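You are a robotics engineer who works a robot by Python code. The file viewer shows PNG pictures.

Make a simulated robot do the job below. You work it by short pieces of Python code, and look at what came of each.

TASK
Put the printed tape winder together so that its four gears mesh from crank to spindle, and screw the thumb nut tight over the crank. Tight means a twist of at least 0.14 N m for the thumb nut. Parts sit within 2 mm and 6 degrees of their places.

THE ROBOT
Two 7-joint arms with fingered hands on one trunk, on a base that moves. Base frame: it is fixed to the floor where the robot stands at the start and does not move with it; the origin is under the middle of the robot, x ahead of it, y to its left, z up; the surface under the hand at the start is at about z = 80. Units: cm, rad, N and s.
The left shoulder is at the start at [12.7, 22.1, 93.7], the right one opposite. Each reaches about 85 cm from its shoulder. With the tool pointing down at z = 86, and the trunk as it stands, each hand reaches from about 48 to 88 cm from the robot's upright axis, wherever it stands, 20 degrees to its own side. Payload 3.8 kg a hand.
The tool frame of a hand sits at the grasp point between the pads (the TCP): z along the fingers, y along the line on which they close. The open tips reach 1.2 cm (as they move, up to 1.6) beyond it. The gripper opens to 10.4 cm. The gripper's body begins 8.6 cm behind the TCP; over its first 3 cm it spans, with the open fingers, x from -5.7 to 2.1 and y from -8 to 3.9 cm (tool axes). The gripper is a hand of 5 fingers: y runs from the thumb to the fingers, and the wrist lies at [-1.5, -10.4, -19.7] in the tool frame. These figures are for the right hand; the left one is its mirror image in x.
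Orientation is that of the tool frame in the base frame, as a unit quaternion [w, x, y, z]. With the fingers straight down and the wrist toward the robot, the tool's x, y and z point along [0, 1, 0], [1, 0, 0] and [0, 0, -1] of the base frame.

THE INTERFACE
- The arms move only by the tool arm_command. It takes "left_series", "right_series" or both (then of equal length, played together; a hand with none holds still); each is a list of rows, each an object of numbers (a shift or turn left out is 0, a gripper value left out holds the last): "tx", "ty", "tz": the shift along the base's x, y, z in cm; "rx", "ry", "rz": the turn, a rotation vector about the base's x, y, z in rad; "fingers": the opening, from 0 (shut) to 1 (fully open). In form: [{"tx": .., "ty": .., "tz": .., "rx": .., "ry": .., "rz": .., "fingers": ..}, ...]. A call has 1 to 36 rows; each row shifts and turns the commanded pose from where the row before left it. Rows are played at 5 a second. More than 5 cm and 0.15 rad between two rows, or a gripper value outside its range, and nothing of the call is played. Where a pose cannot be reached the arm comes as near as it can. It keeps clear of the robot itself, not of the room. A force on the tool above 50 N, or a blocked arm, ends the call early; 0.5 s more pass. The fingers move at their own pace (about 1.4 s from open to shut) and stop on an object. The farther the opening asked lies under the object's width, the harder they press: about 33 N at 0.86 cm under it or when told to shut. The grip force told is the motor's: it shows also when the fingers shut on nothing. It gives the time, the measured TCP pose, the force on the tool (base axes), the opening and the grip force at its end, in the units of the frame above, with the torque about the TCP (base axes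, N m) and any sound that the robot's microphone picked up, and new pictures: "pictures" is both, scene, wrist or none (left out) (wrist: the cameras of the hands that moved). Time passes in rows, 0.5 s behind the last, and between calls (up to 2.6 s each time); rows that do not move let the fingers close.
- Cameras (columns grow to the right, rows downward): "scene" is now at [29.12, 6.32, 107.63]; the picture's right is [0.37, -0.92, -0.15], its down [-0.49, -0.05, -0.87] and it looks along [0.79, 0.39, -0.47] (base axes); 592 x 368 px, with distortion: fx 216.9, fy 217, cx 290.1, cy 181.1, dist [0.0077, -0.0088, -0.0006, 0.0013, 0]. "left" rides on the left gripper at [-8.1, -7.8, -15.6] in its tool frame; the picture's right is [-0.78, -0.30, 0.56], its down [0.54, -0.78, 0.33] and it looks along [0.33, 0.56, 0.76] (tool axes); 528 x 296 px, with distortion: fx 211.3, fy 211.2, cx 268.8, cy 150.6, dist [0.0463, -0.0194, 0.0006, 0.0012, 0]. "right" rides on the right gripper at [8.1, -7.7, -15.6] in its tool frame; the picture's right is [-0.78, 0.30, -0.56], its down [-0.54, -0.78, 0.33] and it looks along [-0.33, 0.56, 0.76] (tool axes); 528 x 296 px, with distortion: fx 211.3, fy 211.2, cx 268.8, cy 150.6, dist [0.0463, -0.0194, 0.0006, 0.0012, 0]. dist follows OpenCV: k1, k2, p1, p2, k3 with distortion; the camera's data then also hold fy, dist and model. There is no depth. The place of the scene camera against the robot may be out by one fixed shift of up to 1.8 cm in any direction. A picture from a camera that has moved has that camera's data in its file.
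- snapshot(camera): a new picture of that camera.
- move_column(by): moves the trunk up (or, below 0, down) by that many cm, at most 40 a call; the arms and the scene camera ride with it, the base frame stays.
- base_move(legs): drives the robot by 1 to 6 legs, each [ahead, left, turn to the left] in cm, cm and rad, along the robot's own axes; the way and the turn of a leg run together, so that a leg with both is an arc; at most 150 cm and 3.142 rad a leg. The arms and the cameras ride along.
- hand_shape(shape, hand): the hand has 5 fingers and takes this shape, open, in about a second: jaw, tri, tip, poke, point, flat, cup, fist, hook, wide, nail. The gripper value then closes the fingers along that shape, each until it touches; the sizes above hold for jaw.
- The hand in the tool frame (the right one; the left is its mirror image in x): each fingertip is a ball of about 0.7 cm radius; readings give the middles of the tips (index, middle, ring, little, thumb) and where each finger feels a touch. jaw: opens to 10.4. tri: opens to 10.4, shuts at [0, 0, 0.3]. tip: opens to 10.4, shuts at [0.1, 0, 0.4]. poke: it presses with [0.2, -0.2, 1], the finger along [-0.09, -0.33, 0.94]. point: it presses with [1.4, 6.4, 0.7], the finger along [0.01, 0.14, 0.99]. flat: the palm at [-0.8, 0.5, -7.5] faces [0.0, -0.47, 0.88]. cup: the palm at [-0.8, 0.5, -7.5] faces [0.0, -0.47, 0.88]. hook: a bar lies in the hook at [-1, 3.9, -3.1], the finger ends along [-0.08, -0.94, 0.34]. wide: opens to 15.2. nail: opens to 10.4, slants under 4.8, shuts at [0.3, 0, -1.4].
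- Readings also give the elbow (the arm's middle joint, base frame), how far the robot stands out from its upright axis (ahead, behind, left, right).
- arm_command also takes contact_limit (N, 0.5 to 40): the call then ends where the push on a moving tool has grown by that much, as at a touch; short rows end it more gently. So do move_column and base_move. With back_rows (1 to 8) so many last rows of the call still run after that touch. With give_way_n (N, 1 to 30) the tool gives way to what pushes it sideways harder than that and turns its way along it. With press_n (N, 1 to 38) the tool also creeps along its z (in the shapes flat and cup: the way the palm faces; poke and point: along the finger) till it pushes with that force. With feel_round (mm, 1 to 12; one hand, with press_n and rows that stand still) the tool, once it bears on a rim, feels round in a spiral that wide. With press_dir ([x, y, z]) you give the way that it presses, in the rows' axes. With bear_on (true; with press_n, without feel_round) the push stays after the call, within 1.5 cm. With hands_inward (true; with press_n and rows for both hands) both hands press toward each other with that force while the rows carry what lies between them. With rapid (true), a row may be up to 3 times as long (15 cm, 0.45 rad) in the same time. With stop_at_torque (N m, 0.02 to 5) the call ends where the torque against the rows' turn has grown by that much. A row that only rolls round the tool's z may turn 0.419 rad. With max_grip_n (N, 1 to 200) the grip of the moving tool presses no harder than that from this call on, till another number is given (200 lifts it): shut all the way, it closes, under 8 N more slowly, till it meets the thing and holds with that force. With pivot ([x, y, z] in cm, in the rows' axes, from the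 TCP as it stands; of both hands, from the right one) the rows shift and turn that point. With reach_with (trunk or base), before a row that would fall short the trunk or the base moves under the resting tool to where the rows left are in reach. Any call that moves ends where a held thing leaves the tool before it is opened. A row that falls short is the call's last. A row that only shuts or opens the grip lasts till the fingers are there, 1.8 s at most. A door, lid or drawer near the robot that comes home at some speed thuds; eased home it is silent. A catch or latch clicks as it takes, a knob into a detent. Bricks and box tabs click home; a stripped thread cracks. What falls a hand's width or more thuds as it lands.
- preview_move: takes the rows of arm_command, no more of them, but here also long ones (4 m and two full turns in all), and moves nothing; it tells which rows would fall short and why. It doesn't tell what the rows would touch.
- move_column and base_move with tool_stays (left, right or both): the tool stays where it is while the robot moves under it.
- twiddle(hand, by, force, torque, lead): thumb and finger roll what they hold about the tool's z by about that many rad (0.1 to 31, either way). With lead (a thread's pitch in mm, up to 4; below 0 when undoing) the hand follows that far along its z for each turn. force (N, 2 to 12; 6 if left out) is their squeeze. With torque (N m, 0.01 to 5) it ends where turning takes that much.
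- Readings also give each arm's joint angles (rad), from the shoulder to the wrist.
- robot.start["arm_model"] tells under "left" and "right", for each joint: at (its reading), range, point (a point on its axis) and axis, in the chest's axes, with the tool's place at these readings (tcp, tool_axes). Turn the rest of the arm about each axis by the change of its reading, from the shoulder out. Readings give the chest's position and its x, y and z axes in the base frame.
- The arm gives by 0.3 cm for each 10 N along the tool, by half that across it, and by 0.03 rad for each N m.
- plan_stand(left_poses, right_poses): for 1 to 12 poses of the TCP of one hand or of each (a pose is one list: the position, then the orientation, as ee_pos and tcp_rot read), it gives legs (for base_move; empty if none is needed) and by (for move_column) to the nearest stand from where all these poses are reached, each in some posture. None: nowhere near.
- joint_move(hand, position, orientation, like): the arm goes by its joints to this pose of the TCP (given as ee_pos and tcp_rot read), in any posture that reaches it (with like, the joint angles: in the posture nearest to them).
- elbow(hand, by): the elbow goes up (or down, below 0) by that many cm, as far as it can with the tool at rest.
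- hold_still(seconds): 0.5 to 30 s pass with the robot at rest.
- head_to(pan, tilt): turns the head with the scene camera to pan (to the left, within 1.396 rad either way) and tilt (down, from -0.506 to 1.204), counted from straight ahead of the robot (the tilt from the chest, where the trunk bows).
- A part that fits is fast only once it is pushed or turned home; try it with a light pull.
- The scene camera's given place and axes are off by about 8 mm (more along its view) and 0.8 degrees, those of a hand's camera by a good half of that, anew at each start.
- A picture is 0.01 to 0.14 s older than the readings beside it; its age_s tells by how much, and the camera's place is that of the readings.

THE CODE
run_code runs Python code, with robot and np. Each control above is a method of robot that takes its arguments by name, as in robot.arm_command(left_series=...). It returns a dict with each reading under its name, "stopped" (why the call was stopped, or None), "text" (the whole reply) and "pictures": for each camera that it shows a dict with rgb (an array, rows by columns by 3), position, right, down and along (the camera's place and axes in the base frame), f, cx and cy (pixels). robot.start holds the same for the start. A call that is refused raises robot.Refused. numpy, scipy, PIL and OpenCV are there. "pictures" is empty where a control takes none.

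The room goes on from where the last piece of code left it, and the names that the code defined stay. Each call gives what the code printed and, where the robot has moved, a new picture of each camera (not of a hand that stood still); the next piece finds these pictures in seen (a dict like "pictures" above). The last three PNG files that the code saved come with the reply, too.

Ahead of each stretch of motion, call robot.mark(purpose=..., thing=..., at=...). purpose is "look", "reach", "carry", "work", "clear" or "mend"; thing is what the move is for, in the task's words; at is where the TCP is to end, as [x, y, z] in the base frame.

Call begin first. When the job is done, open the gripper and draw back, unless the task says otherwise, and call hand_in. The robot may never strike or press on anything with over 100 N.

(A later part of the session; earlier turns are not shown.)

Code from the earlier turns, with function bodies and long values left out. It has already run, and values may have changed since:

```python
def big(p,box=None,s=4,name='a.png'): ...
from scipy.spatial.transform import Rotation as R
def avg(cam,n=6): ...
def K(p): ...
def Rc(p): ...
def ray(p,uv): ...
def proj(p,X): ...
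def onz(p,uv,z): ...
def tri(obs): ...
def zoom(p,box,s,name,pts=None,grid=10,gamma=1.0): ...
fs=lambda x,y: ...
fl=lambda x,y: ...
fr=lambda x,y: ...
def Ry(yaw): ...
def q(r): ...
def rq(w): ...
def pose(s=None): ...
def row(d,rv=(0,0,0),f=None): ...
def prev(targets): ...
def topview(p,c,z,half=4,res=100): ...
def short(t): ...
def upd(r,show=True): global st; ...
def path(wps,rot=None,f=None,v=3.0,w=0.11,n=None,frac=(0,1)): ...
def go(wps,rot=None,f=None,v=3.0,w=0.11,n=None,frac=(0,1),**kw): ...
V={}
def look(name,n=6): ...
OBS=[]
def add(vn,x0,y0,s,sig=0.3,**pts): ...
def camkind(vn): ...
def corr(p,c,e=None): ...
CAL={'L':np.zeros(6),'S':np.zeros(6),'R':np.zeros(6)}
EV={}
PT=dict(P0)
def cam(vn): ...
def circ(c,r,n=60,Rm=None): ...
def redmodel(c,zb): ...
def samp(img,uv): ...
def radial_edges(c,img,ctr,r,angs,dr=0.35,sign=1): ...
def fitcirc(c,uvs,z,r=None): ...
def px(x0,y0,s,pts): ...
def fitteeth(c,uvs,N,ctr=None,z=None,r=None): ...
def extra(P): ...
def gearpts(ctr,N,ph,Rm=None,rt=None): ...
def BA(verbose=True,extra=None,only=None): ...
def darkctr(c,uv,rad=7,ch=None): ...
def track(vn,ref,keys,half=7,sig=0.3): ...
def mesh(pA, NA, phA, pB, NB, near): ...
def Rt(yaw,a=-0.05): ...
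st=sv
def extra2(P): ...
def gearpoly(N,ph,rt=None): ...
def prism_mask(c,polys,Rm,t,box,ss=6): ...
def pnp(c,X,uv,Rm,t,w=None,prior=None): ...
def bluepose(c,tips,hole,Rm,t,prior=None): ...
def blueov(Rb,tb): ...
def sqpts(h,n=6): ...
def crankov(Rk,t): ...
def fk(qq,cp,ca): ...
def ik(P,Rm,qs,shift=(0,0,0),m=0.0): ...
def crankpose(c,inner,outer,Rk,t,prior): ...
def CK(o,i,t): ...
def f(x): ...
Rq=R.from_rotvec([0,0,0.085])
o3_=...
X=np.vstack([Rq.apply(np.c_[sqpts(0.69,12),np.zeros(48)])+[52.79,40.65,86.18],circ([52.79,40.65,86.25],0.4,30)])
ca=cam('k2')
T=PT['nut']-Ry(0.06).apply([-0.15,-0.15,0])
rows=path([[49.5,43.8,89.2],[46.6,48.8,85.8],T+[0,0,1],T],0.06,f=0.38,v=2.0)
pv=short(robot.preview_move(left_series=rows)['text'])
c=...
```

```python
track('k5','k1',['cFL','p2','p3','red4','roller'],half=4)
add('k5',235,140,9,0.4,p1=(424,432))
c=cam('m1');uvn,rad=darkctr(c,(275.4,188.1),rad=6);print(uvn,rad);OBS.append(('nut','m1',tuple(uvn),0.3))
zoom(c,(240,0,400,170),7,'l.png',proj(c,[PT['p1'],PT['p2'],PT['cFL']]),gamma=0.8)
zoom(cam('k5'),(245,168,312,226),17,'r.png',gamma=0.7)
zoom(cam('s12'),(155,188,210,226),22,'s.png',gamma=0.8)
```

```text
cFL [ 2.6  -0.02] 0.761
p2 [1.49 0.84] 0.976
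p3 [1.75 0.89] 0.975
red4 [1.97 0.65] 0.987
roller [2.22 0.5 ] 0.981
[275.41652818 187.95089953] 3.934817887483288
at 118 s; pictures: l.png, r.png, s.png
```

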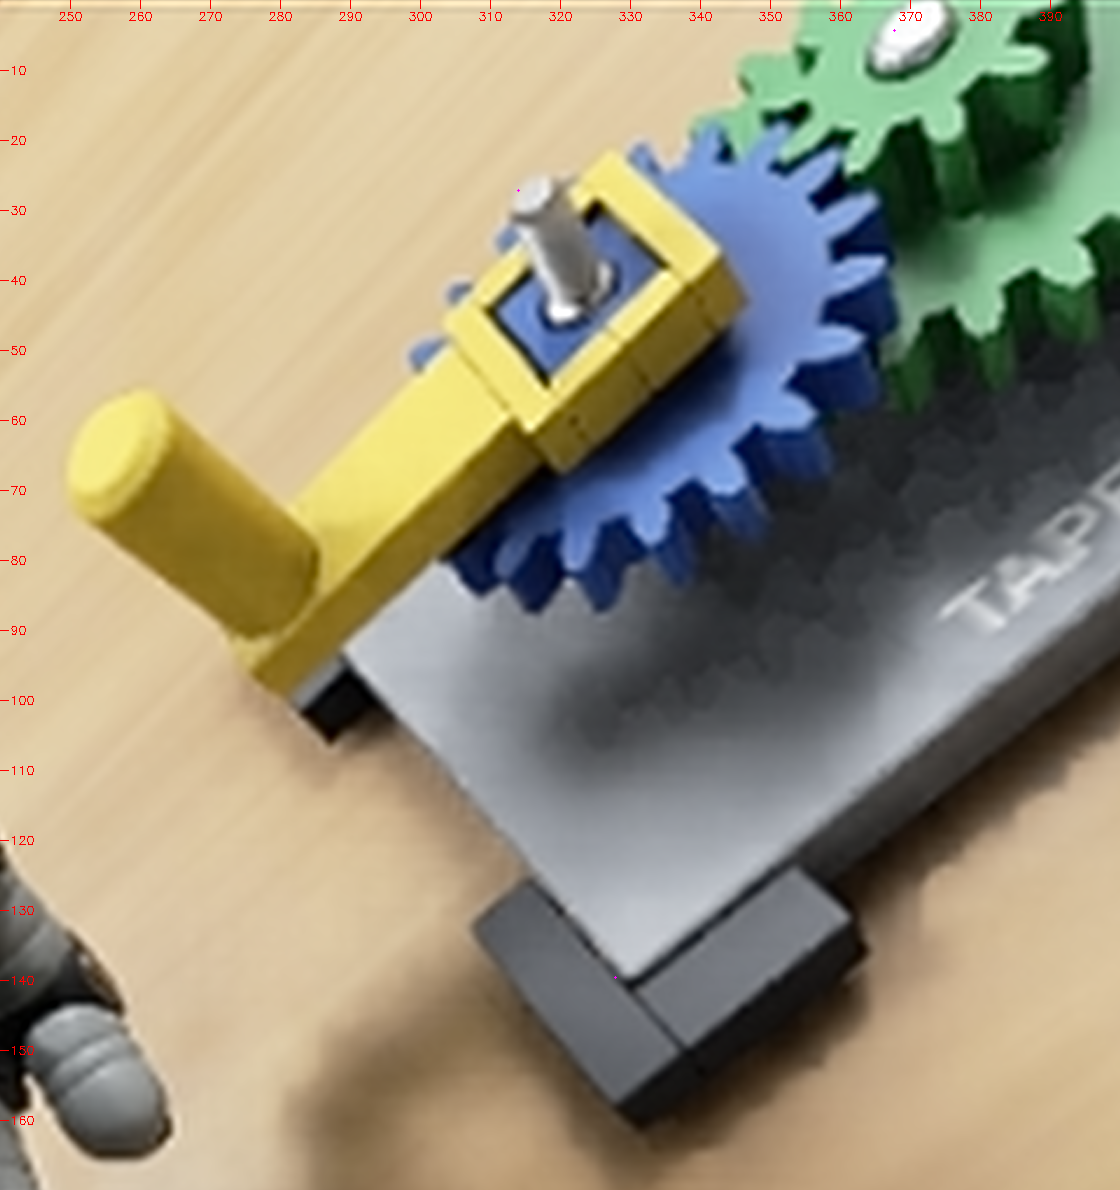

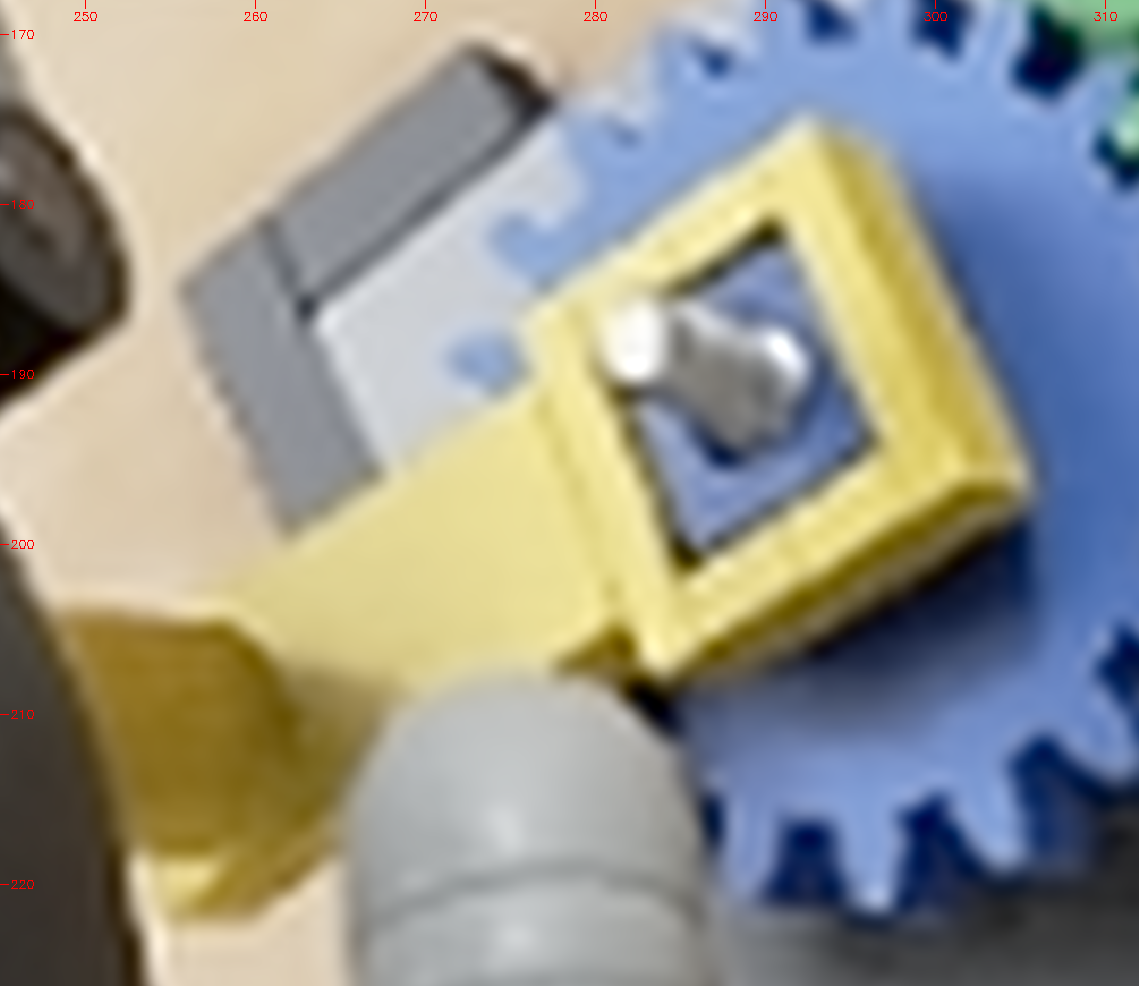

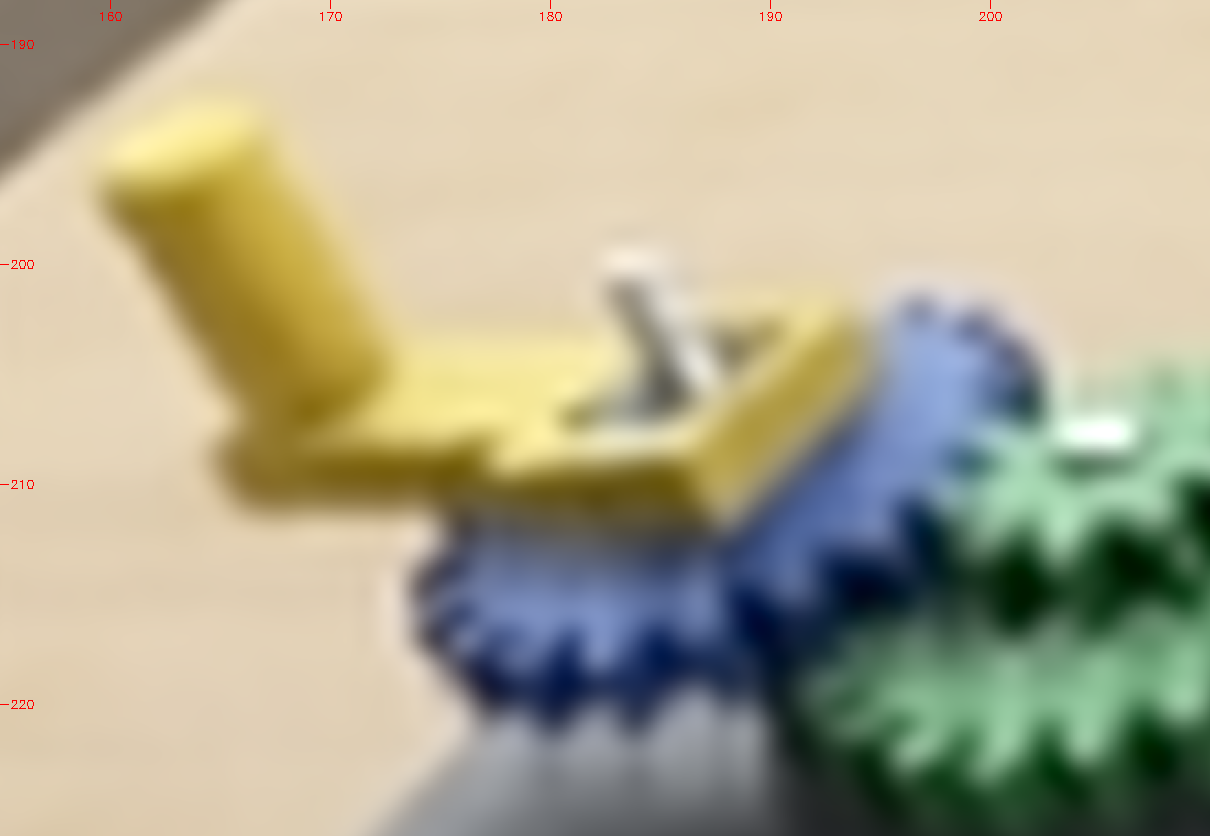

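```python
add('m1',240,0,7,0.35,p1=(537,197),p2=(910,35),cFL=(632,980))
BA(extra=extra2,only=['k5','m1','p1','p2','nut','cFL'])
MK=CK(1.14,0.745,0.72);MK['Cb']=(-1.14,1.14,-0.72);MK['K']=(0,4.18,2.62)
c=cam('m1');om=dict(A=(611,150),B=(718,249),C=(533,430),D=(445,321),a=(597,200),b=(672,268),c=(553,393),d=(491,308),Bb=(747,298),Cb=(565,475),K=(116,452))
print([np.round(x.as_rotvec() if isinstance(x,R) else x,3) for x in pnp(c,np.array([MK[k] for k in om]),px(240,0,7,om.values()),R.from_rotvec([0,0,0.09]),np.r_[PT['p1'][:2],86.2],prior=np.array([10,10,0,0,0,0]))])
print('shoulder',onz(c,px(240,0,7,[(579,291)])[0],86.2),onz(c,px(240,0,7,[(579,291)])[0],86.3))
c5=cam('k5');ok=dict(A=(812,115),B=(962,472),C=(650,680),D=(520,322),a=(777,212),b=(885,440),c=(688,575),Bb=(1033,495))
print([np.round(x.as_rotvec() if isinstance(x,R) else x,3) for x in pnp(c5,np.array([MK[k] for k in ok]),px(245,168,17,ok.values()),R.from_rotvec([0,0,0.09]),np.r_[PT['p1'][:2],86.2],prior=np.array([10,10,0,0,0,0]))])
n=PT['nut'];print('nut in tool',c['rot'].inv().apply(n-c['tcp']-EV['m1'][:3]))
vs=np.array([onz(c,u,n[2]) for u in px(235,145,12,[(528,339),(443,355),(377,408),(340,487),(336,580),(375,662),(595,375),(643,450),(640,560),(605,645),(530,700)])])
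print(np.linalg.norm((vs-n)[:,:2],axis=1).round(2),(np.arctan2(vs[:,1]-n[1],vs[:,0]-n[0])%(np.pi/6)).round(2))
for z in (81.2,81.3,81.4,81.5): print(z,np.linalg.norm(np.array([onz(c,u,z) for u in px(235,145,12,[(675,402),(724,487),(726,580),(690,665),(620,722)])])[:,:2]-n[:2],axis=1).round(2))
```

```text
cost 94.8 381 L [-0.2572  0.2462  0.8676 -0.0008  0.0042 -0.0018]
k5 [ 0.1015  0.0632  0.0265  0.0003 -0.0008  0.0001]
m1 [ 0.0489  0.0847  0.1035 -0.0008 -0.0004  0.0001]
cFL [47.62 43.89 82.3 ] maxerr 0.5
nut [46.09 49.68 82.46] maxerr 1.0
p1 [52.81 40.65 87.47] maxerr 0.5
p2 [53.57 36.94 85.57] maxerr 0.5
[array([-0.108,  0.001,  0.073]), array([52.807, 40.728, 86.289]), np.float64(0.547), array([0.036, 0.01 , 0.032, 0.011, 0.014, 0.01 ])]
shoulder [52.84540227 40.67742525 86.2       ] [52.72401714 40.68862209 86.3       ]
[array([-0.12 ,  0.028,  0.081]), array([52.757, 40.707, 86.351]), np.float64(0.258), array([0.032, 0.035, 0.081, 0.028, 0.029, 0.013])]
nut in tool [-0.30485253 -0.00264075  0.24502162]
[1.29 1.29 1.33 1.33 1.34 1.33 1.27 1.31 1.31 1.38 1.36] [0.44 0.5  0.48 0.45 0.44 0.47 0.45 0.43 0.37 0.44 0.47]
81.2 [1.33 1.29 1.29 1.31 1.33]
81.3 [1.34 1.33 1.34 1.36 1.36]
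81.4 [1.36 1.37 1.4  1.42 1.4 ]
81.5 [1.37 1.42 1.45 1.47 1.43]
at 118 s; pictures: none, as the robot has not moved
```

```python
rows=[row([0,0,-0.45],[0,0,0.045]),row([0,0,-0.45],[0,0,0.045]),row([0,0,-0.4],[0,0,0.04]),row([0,0,-0.3])]+[row([0,0,-0.18])]*5
upd(robot.arm_command(left_series=rows,contact_limit=2.5))
p=look('m2');c=cam('m2')
u,rad=darkctr(c,(266,184),rad=6);h=onz(c,u,PT['nut'][2]);print(u,rad,c['rot'].inv().apply(h-c['tcp']))
zoom(c,(235,145,325,235),12,'l.png',proj(c,c['tcp']+c['rot'].apply(c['tips'][[0,4]])),gamma=0.55)
```

```text
t 120.6 stop stopped in row 9 (left hand): the force on the tool changed by as much as was asked; the commanded pose now lies on the row's line, as far along as the tool got pos [46.14 49.84 80.56] rot [ 0.003 -0.006  0.187] F [0.1, 0.5, 2.0] T [0.0, -0.03, 0.0] w 4.07 g 0.0
  left_fingertips: [[-0.06, 2.65, -1.49], [0.78, -0.39, -4.73], [2.52, -0.74, -5.5], [3.63, -0.8, -6.18], [-0.17, -2.81, -1.47]]
  left_touch: [[-0.47, 2.38, -0.54], -, -, -, -]
  left_joint angles: [-0.468, 1.166, 1.302, 2.119, 1.306, -1.393, 0.321]
  left joints allow a turn about the tool's z of: [3.142, -1.222]
  stopped in row 9 (left hand): the force on the tool changed by as much as was asked; the commanded pose now lies on the row's line, as far along as the tool got
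[262.68792168 184.74783863] 4.066594804703593 [-0.10303    -0.04603531 -1.89897556]
at 121 s; pictures: scene, left, l.png
```

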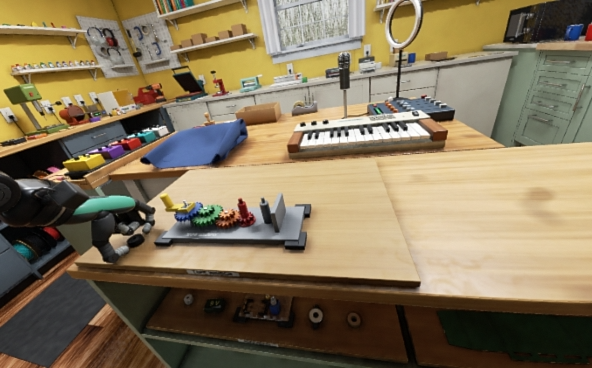

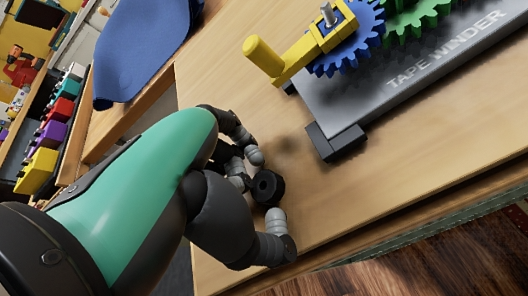

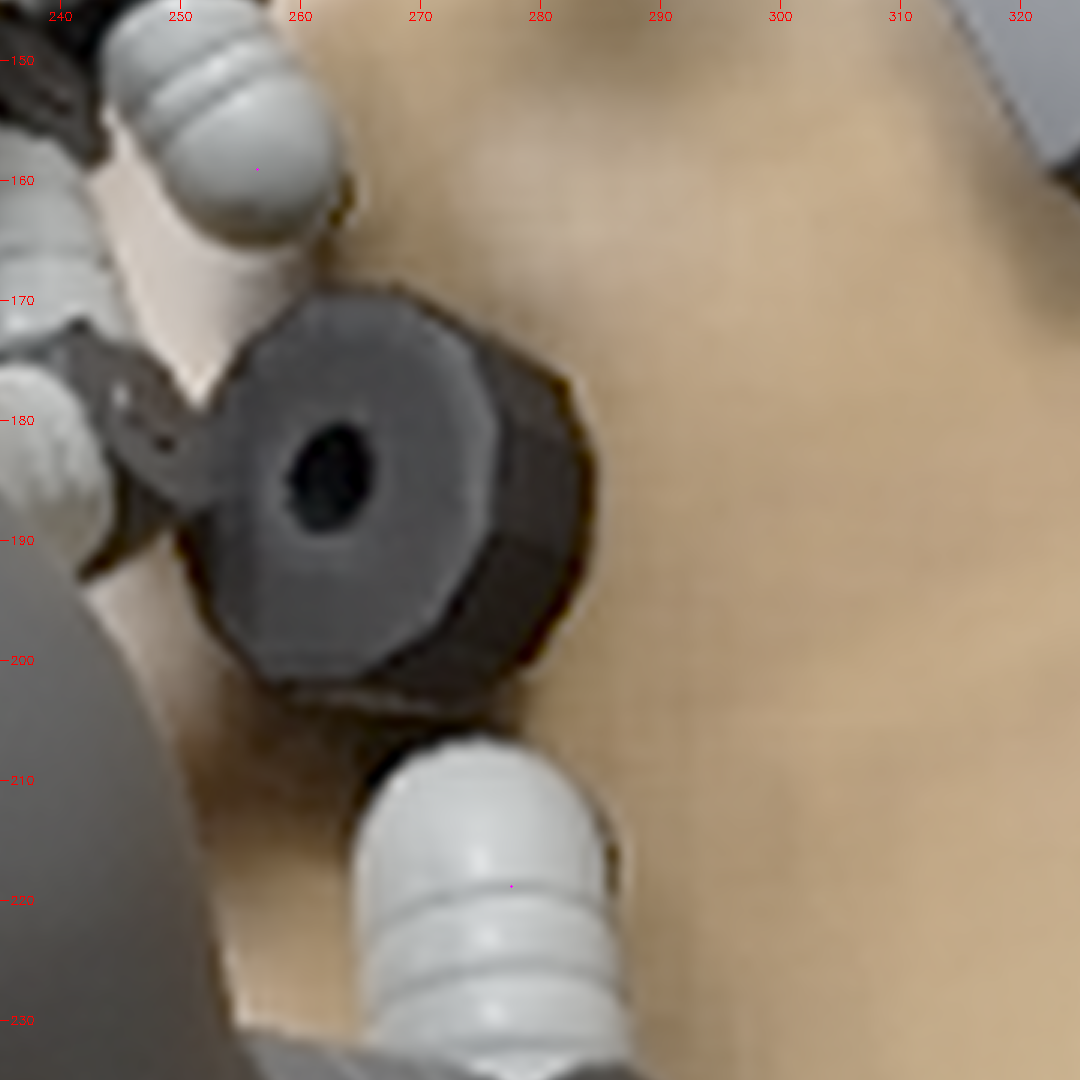

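```python
upd(robot.arm_command(left_series=[row([-0.01,0.05,0.17]),row([0,0,0],f=0.0),row([0,0,0])],max_grip_n=7))
p=look('m3');c=cam('m3')
u,rad=darkctr(c,(264,185),rad=6);h=onz(c,u,PT['nut'][2]);print(u,rad,c['rot'].inv().apply(h-c['tcp']))
zoom(c,(235,145,325,235),12,'l.png',proj(c,c['tcp']+c['rot'].apply(c['tips'][[0,4]])),gamma=0.55)
```

```text
t 122.4 stop None pos [46.   49.98 80.63] rot [ 0.003 -0.003  0.187] F [1.2, -0.3, 0.4] T [-0.01, 0.0, -0.02] w 2.01 g 7.2
  left_mean force: [0.4, -0.09, 0.34]
  left_fingertips: [[-0.28, 1.65, -1.26], [0.83, -0.34, -5.34], [2.44, -0.68, -6.11], [3.61, -0.83, -6.67], [-0.22, -2.0, -1.46]]
  left_touch: [[-0.08, 1.21, -1.1], -, -, -, [-0.13, -1.46, -1.27]]
  left_joint angles: [-0.466, 1.164, 1.306, 2.117, 1.309, -1.398, 0.318]
  left joints allow a turn about the tool's z of: [3.142, -1.222]
[264.57330358 184.55629006] 4.0897664726196625 [-0.26811496 -0.13475167 -1.82954436]
at 122 s; pictures: scene, left, l.png
```

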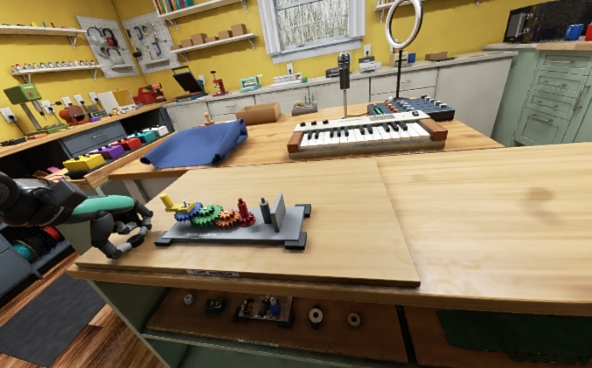

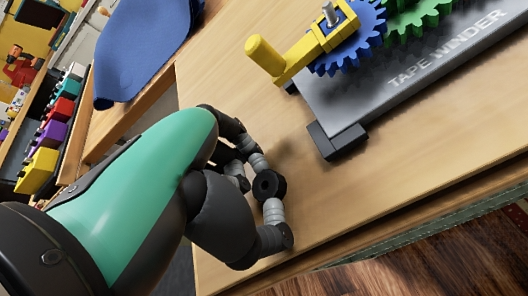

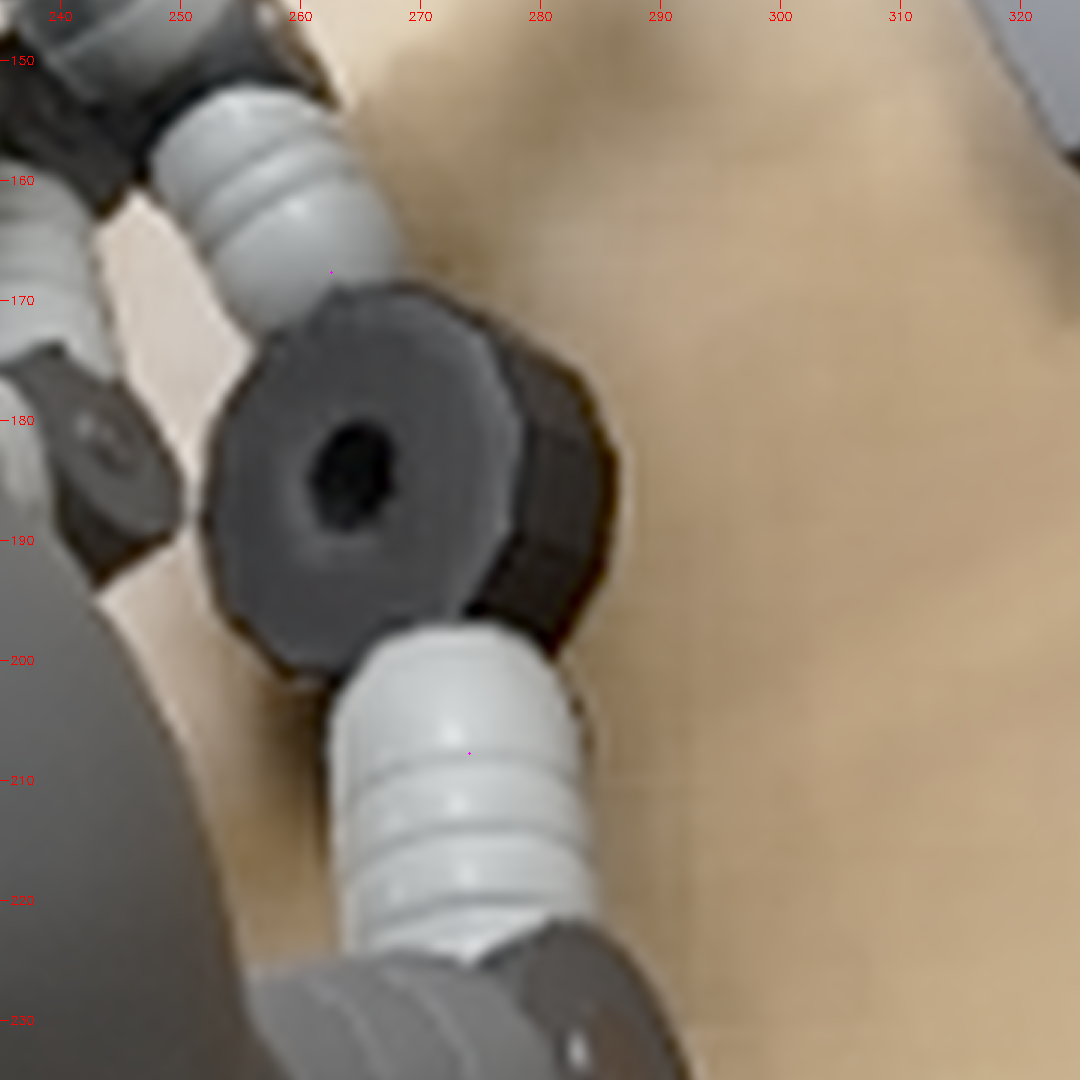

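```python
track('m3','m1',['cFL','p1'],half=4);track('m2','m1',['cFL','p1'],half=4)
OBS.append(('nut','m2',(262.69,184.75),0.3))
BA(extra=extra2,only=['m2','m3','p1','nut'])
c=cam('m3');h=onz(c,u,PT['nut'][2]);nutcam=Rc(c)@(h-c['position']);print(h,nutcam)
tcam=Rc(c)@(c['tcp']-c['position'])
c0=corr(V['m3'],CAL['L']);hold=c0['rot'].inv().apply(Rc(c0).T@nutcam+c0['position']-(V['m3']['position']-c0['rot'].apply([-8.1,-7.8,-15.6])));print(hold)
yaw=0.187
T=PT['p1']-Ry(yaw).apply(hold);T[2]=PT['p1'][2]+0.45+1.2+hold[2];print(T)
rows=[row([0,0,0.8])]
sv=st;st=dict(st);st['left_ee_pos']=list(np.array(sv['left_ee_pos'])+[0,0,0.8])
rows+=path([[46.1,49.5,84.5],[47.5,46,88.6],[51.5,41.7,89.0],T+[0,0,0.8],T],yaw,v=1.8);st=sv
pv=short(robot.preview_move(left_series=rows)['text']);print(len(rows),pv)
if pv.startswith('every'):
    robot.mark(purpose='carry',thing='thumb nut',at=[T[0],T[1],86.8])
    upd(robot.arm_command(left_series=rows))
    p=look('n1');c=cam('n1')
    zoom(c,(235,145,335,235),12,'l.png',proj(c,np.vstack([circ(PT['p1'],0.3,12),circ(PT['p2'],0.3,12)])),gamma=0.6)
    V['s13']=avg('scene');zoom(cam('s13'),(150,170,215,225),18,'s.png',gamma=0.7)
```

```text
cFL [0.4  1.55] 0.987
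cFL [0.1  0.18] 0.983
cost 96.1 387 L [-0.2613  0.2323  0.8628 -0.0001  0.004  -0.0017]
m2 [ 0.0024  0.0019 -0.0252 -0.0002 -0.0001  0.0003]
m3 [ 0.0751 -0.0147  0.0347 -0.0002  0.0001  0.0005]
nut [46.08 49.68 82.48] maxerr 1.0
p1 [52.8  40.65 87.47] maxerr 0.5
[45.99697935 49.68043835 82.47972767] [-0.33047263  2.65177335 16.51716434]
[-0.22725202 -0.17749997 -1.79123575]
[52.93308134 40.90423804 87.32593594]
15 every row is in reach
t 125.9 stop None pos [53.08 40.99 87.33] rot [-0.001  0.004  0.187] F [0.3, -0.1, 0.6] T [0.0, -0.01, -0.01] w 1.98 g 7.0
  left_fingertips: [[-0.28, 1.65, -1.26], [0.77, -0.33, -5.79], [2.51, -0.43, -6.61], [3.69, -0.55, -6.99], [-0.17, -2.05, -1.48]]
  left_touch: [[-0.16, 1.2, -1.16], -, -, -, [-0.21, -1.39, -1.3]]
  left_joint angles: [-0.412, 1.573, 1.281, 2.04, 1.372, -1.454, 0.639]
  left joints allow a turn about the tool's z of: [2.793, -2.618]
at 126 s; pictures: scene, left, l.png, s.png
```

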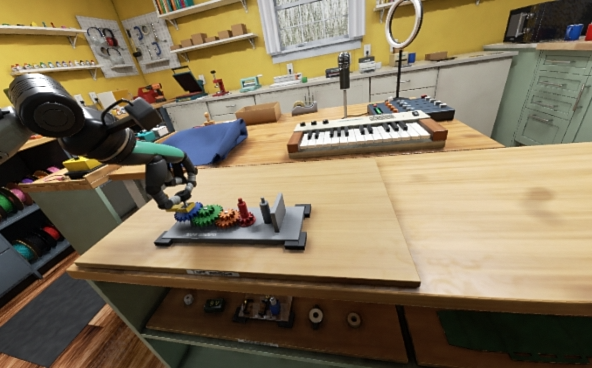

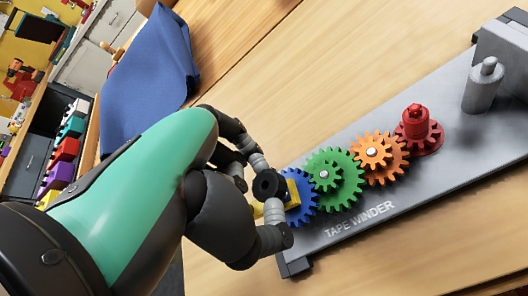

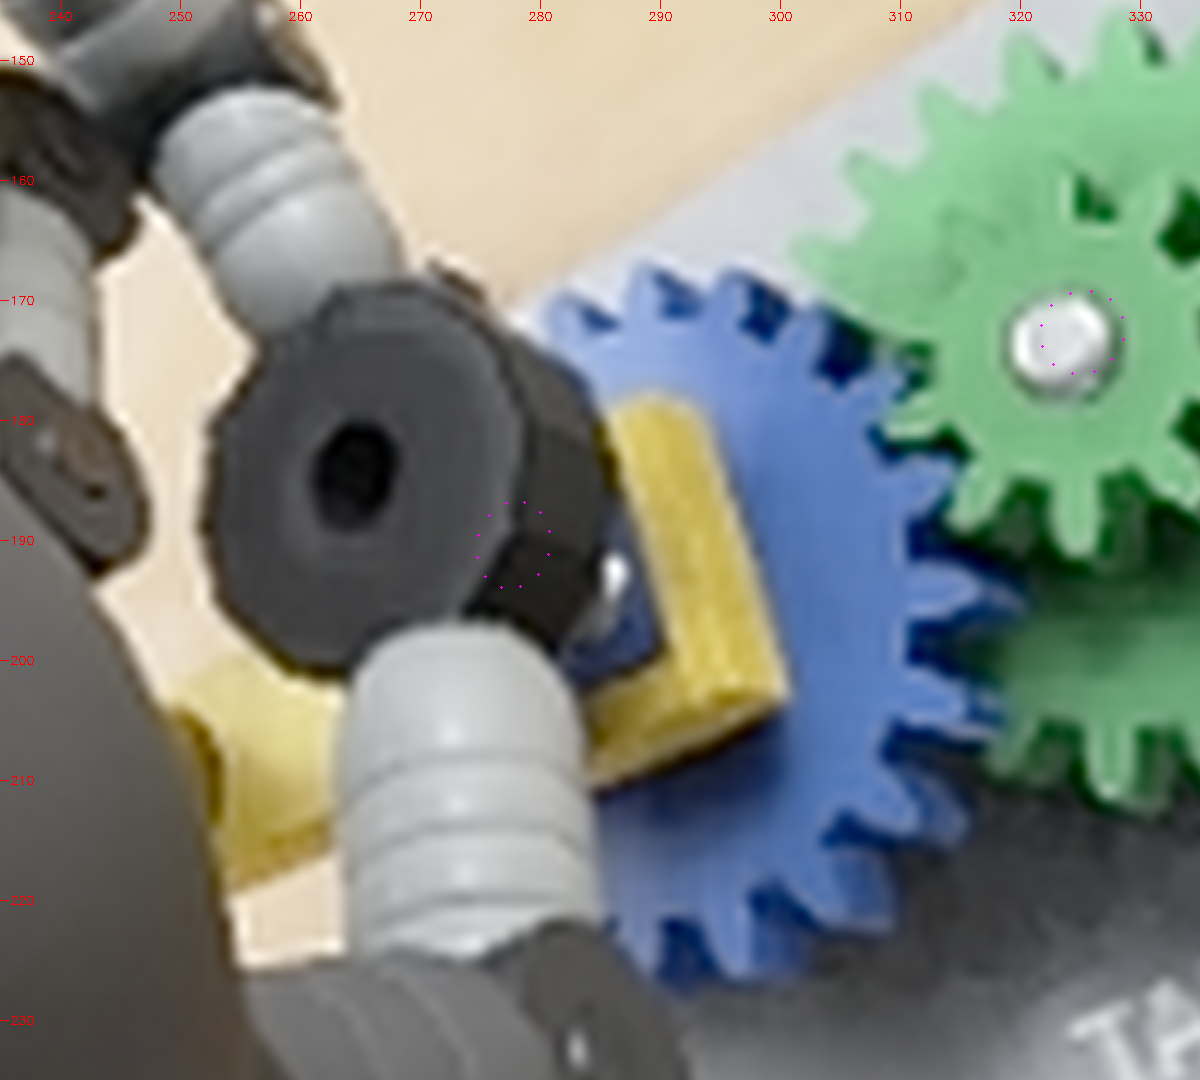

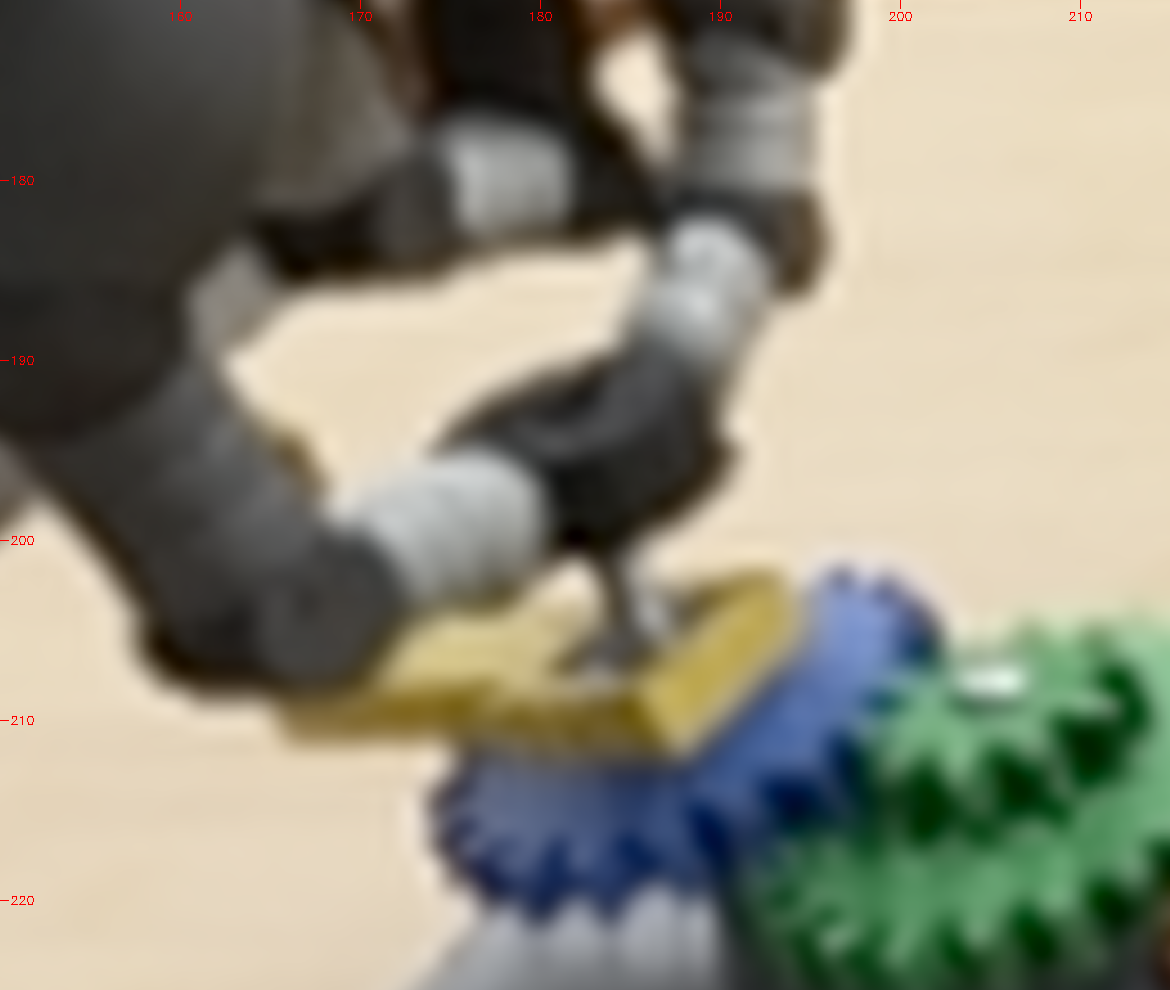

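```python
track('n1','k1',['cFL','p2','p3','red4','roller'],half=4)
add('n1',235,145,12,p2=(1062,341))
BA(extra=extra2,only=['n1','p1','p2','nut'])
def nutpos(vn):
    c=cam(vn);u,rad=darkctr(c,(264.5,184.6),rad=6);d=ray(c,u);h=c['position']+d*np.linalg.norm(nutcam)
    print(vn,u.round(2),rad.round(2),h.round(3),'to post',(PT['p1']-h).round(3));return h
h=nutpos('n1');c=cam('n1')
bt=px(235,145,12,[(980,590),(972,712),(922,826),(840,915),(735,975),(955,465),(893,365),(815,305),(728,270),(640,265),(556,295)])
print(fitteeth(c,bt,20,np.r_[PT['p1'][:2],85.4]),fitteeth(c,bt,20,z=85.36,r=2.69))
def nutov(h,ph=0.45):
    t=ph+np.arange(12)*np.pi/6;A=np.c_[1.32*np.cos(t),1.32*np.sin(t),0*t];return np.vstack([A+h,A+h-[0,0,1.2],circ(h,0.3,12)])
zoom(c,(245,160,305,215),18,'l.png',proj(c,np.vstack([nutov(h),circ([*PT['p1'][:2],86.23],0.4,20)])),gamma=0.6)
```

```text
cFL [-1.64  0.44] 0.988
p2 [-1.9   0.96] 0.973
p3 [-2.07  1.05] 0.987
red4 [-3.01  1.49] 0.973
roller [-3.75  1.78] 0.973
cost 99.0 399 L [-0.2627  0.2354  0.8554 -0.0002  0.0039 -0.0016]
n1 [ 0.0126 -0.1614  0.0007 -0.0003 -0.0004 -0.0003]
nut [46.08 49.69 82.48] maxerr 1.0
p1 [52.79 40.65 87.47] maxerr 0.5
p2 [53.56 36.94 85.57] maxerr 0.5
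n1 [264.61 184.48] 4.07 [53.019 40.64  89.101] to post [-0.225  0.011 -1.629]
(array([52.79368429, 40.65122257, 85.41033272,  2.69821897,  0.07957649]), np.float64(0.44325778922645354)) (array([52.77151151, 40.68239134, 85.36000398,  2.69002514,  0.08813638]), np.float64(0.38887820038256166))
at 126 s; pictures: l.png
```

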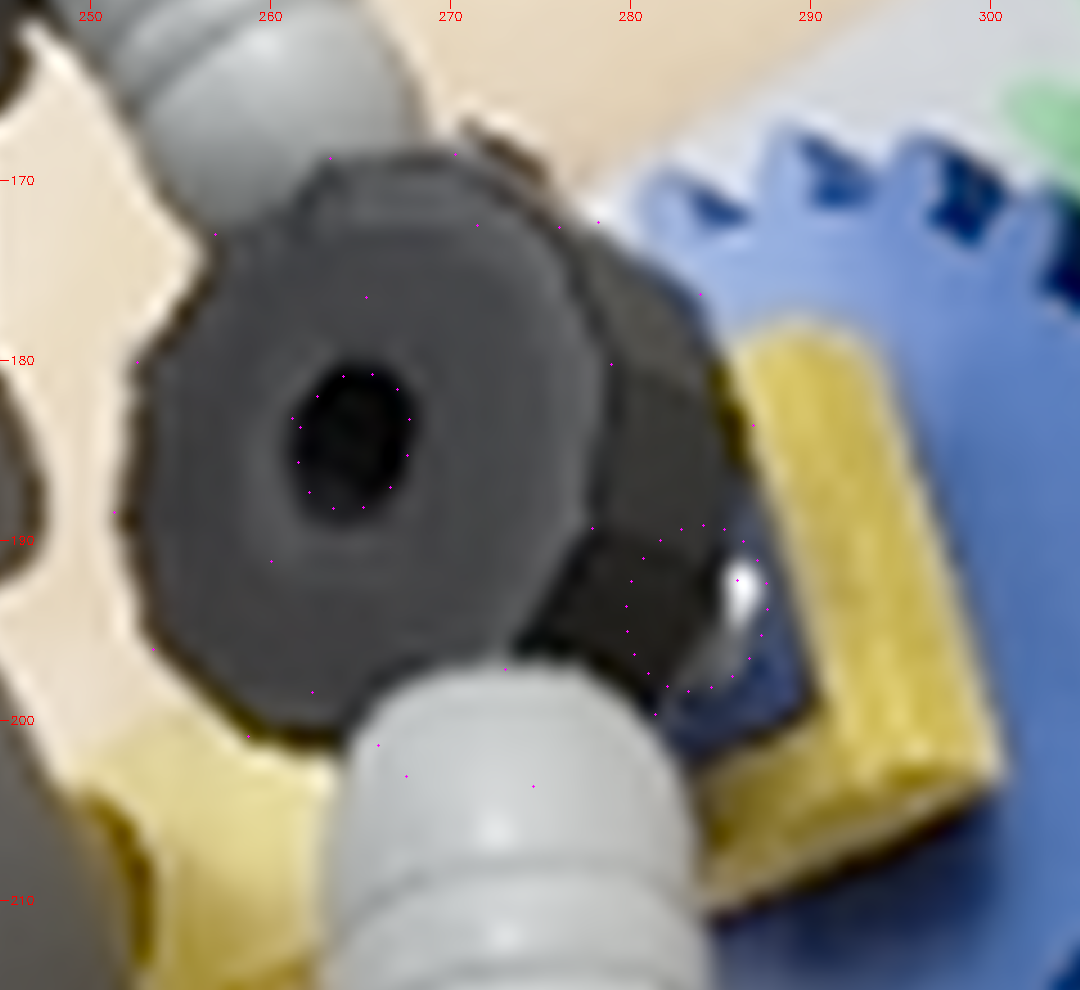

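```python
rows=[row([-0.2,0.01,-0.08]),row([0,0,-0.1])]+[row([0,0,-0.13])]*9
upd(robot.arm_command(left_series=rows,contact_limit=2.5))
p=look('n2');c=cam('n2')
track('n2','n1',['cFL','p2','p3','red4','roller'],half=4)
BA(extra=extra2,only=['n2','p1'])
h=nutpos('n2');c=cam('n2')
zoom(c,(245,160,305,215),18,'l.png',proj(c,np.vstack([nutov(h),circ([*PT['p1'][:2],86.23],0.4,20)])),gamma=0.6)
```

```text
t 128.9 stop stopped in row 11 (left hand): the force on the tool changed by as much as was asked; the commanded pose now lies on the row's line, as far along as the tool got pos [52.77 40.94 86.21] rot [-0.001  0.001  0.187] F [-0.3, -1.0, 1.6] T [0.04, -0.02, -0.01] w 1.98 g 6.7
  left_fingertips: [[-0.28, 1.65, -1.26], [0.77, -0.33, -5.79], [2.51, -0.43, -6.61], [3.69, -0.55, -6.99], [-0.17, -2.05, -1.48]]
  left_touch: [[-0.14, 1.24, -1.07], -, -, -, [-0.22, -1.45, -1.25]]
  left_joint angles: [-0.417, 1.55, 1.262, 2.065, 1.353, -1.435, 0.642]
  left joints allow a turn about the tool's z of: [3.142, -2.793]
  stopped in row 11 (left hand): the force on the tool changed by as much as was asked; the commanded pose now lies on the row's line, as far along as the tool got
cFL [-0.05  0.24] 0.968
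p2 [0.07 0.41] 0.968
p3 [0.27 0.45] 0.974
red4 [0.46 0.25] 0.983
roller [ 0.99 -0.19] 0.979
cost 99.8 409 L [-0.2602  0.2331  0.8532 -0.0001  0.004  -0.0016]
n2 [ 0.0325  0.0059 -0.0224  0.0009  0.0003  0.0009]
p1 [52.79 40.65 87.47] maxerr 0.5
n2 [264.95 184.48] 4.16 [52.772 40.6   87.982] to post [ 0.02   0.049 -0.508]
at 129 s; pictures: scene, left, l.png
```

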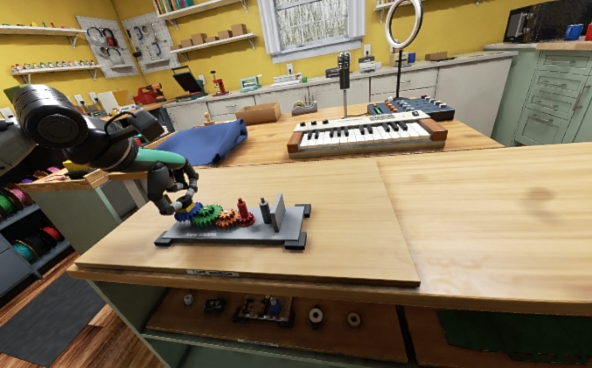

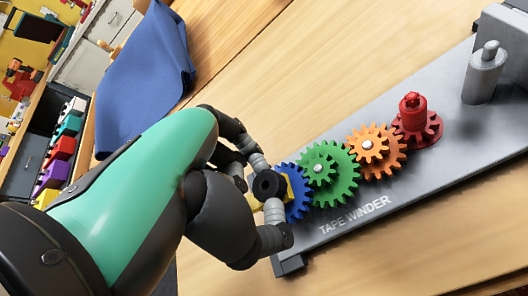

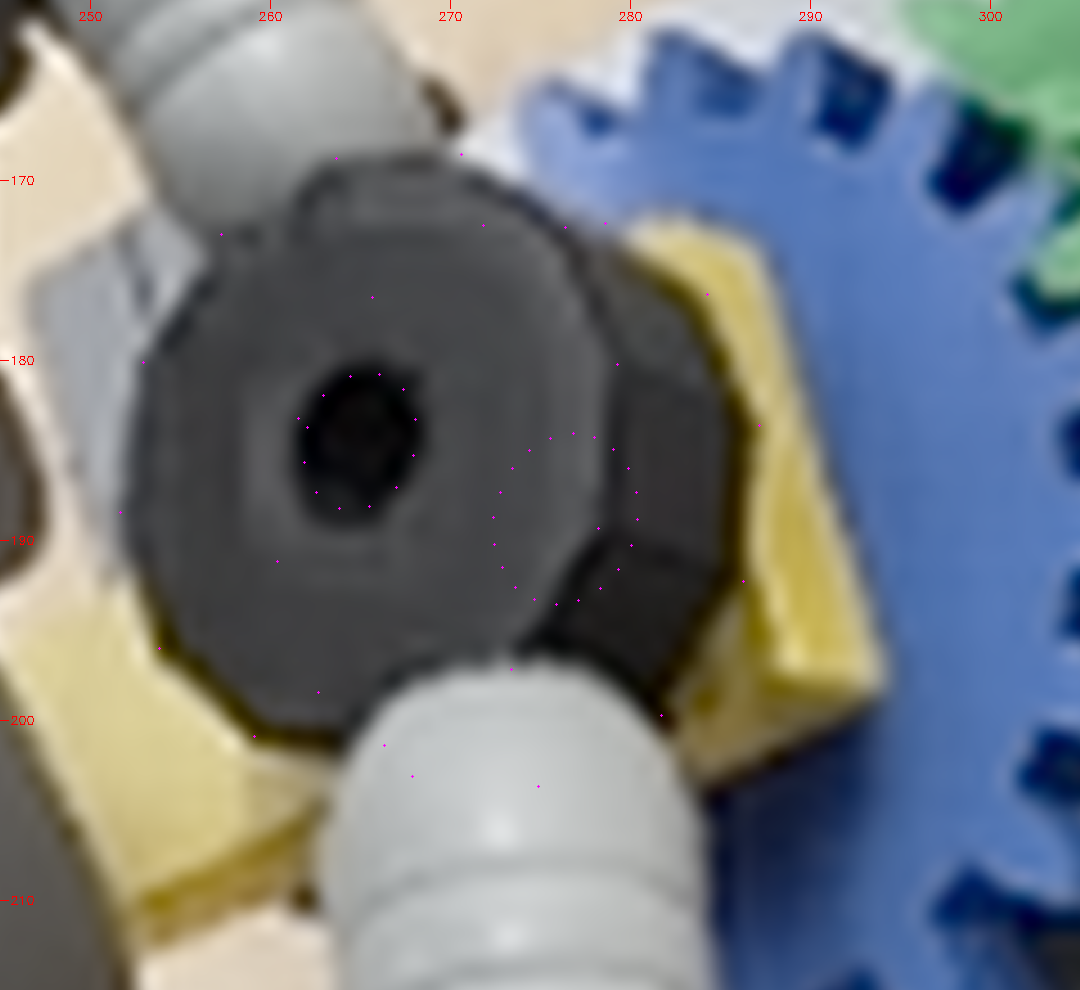

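```python
robot.mark(purpose='work',thing='thumb nut',at=[52.8,40.95,85.6])
upd(robot.twiddle(hand='left',by=12.6,force=6,torque=0.1,lead=1.0))
p=look('n3');c=cam('n3')
track('n3','n2',['cFL','p2','p3','red4','roller'],half=4)
BA(extra=extra2,only=['n3','p1'])
def nuttop(vn,guess=(264.5,184.6)):
    c=cam(vn);u,rad=darkctr(c,guess,rad=6);d=ray(c,u);s=((PT['p1']-c['position'])[:2]@d[:2])/(d[:2]@d[:2]);h=c['position']+s*d
    print(vn,u.round(2),rad.round(2),'on axis',h.round(3));return h
nuttop('n2');h=nuttop('n3');c=cam('n3')
zoom(c,(240,150,310,220),15,'l.png',proj(c,nutov(h)),gamma=0.6)
V['s14']=avg('scene');zoom(cam('s14'),(150,175,215,230),18,'s.png',gamma=0.7)
```

```text
t 174.6 stop None pos [52.76 40.93 86.01] rot [-0.001  0.001  0.187] F [-0.1, -0.4, 0.3] T [-0.06, 0.01, -0.02] w 2.85 g 0.0
  left_fingertips: [[-0.29, 2.22, -1.38], [0.74, -0.32, -5.14], [2.51, -0.63, -5.87], [3.63, -0.75, -6.44], [-0.1, -2.31, -1.5]]
  left_joint angles: [-0.419, 1.546, 1.258, 2.066, 1.351, -1.433, 0.644]
  fingers rolled: 12.566
  strokes: 23
cFL [-2.65 -7.67] 0.718
p2 [0.5  0.52] 0.983
p3 [0.73 0.72] 0.973
red4 [0.79 0.76] 0.989
roller [1.23 0.66] 0.992
cost 100.4 417 L [-0.2604  0.2298  0.8518 -0.0001  0.0039 -0.0016]
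n3 [ 0.0492  0.019   0.0186  0.0002 -0.0001  0.0007]
p1 [52.79 40.65 87.48] maxerr 0.5
n2 [264.95 184.48] 4.16 on axis [52.799 40.64  87.916]
n3 [265.49 183.81] 4.36 on axis [52.803 40.638 87.651]
at 175 s; pictures: scene, left, l.png, s.png
```

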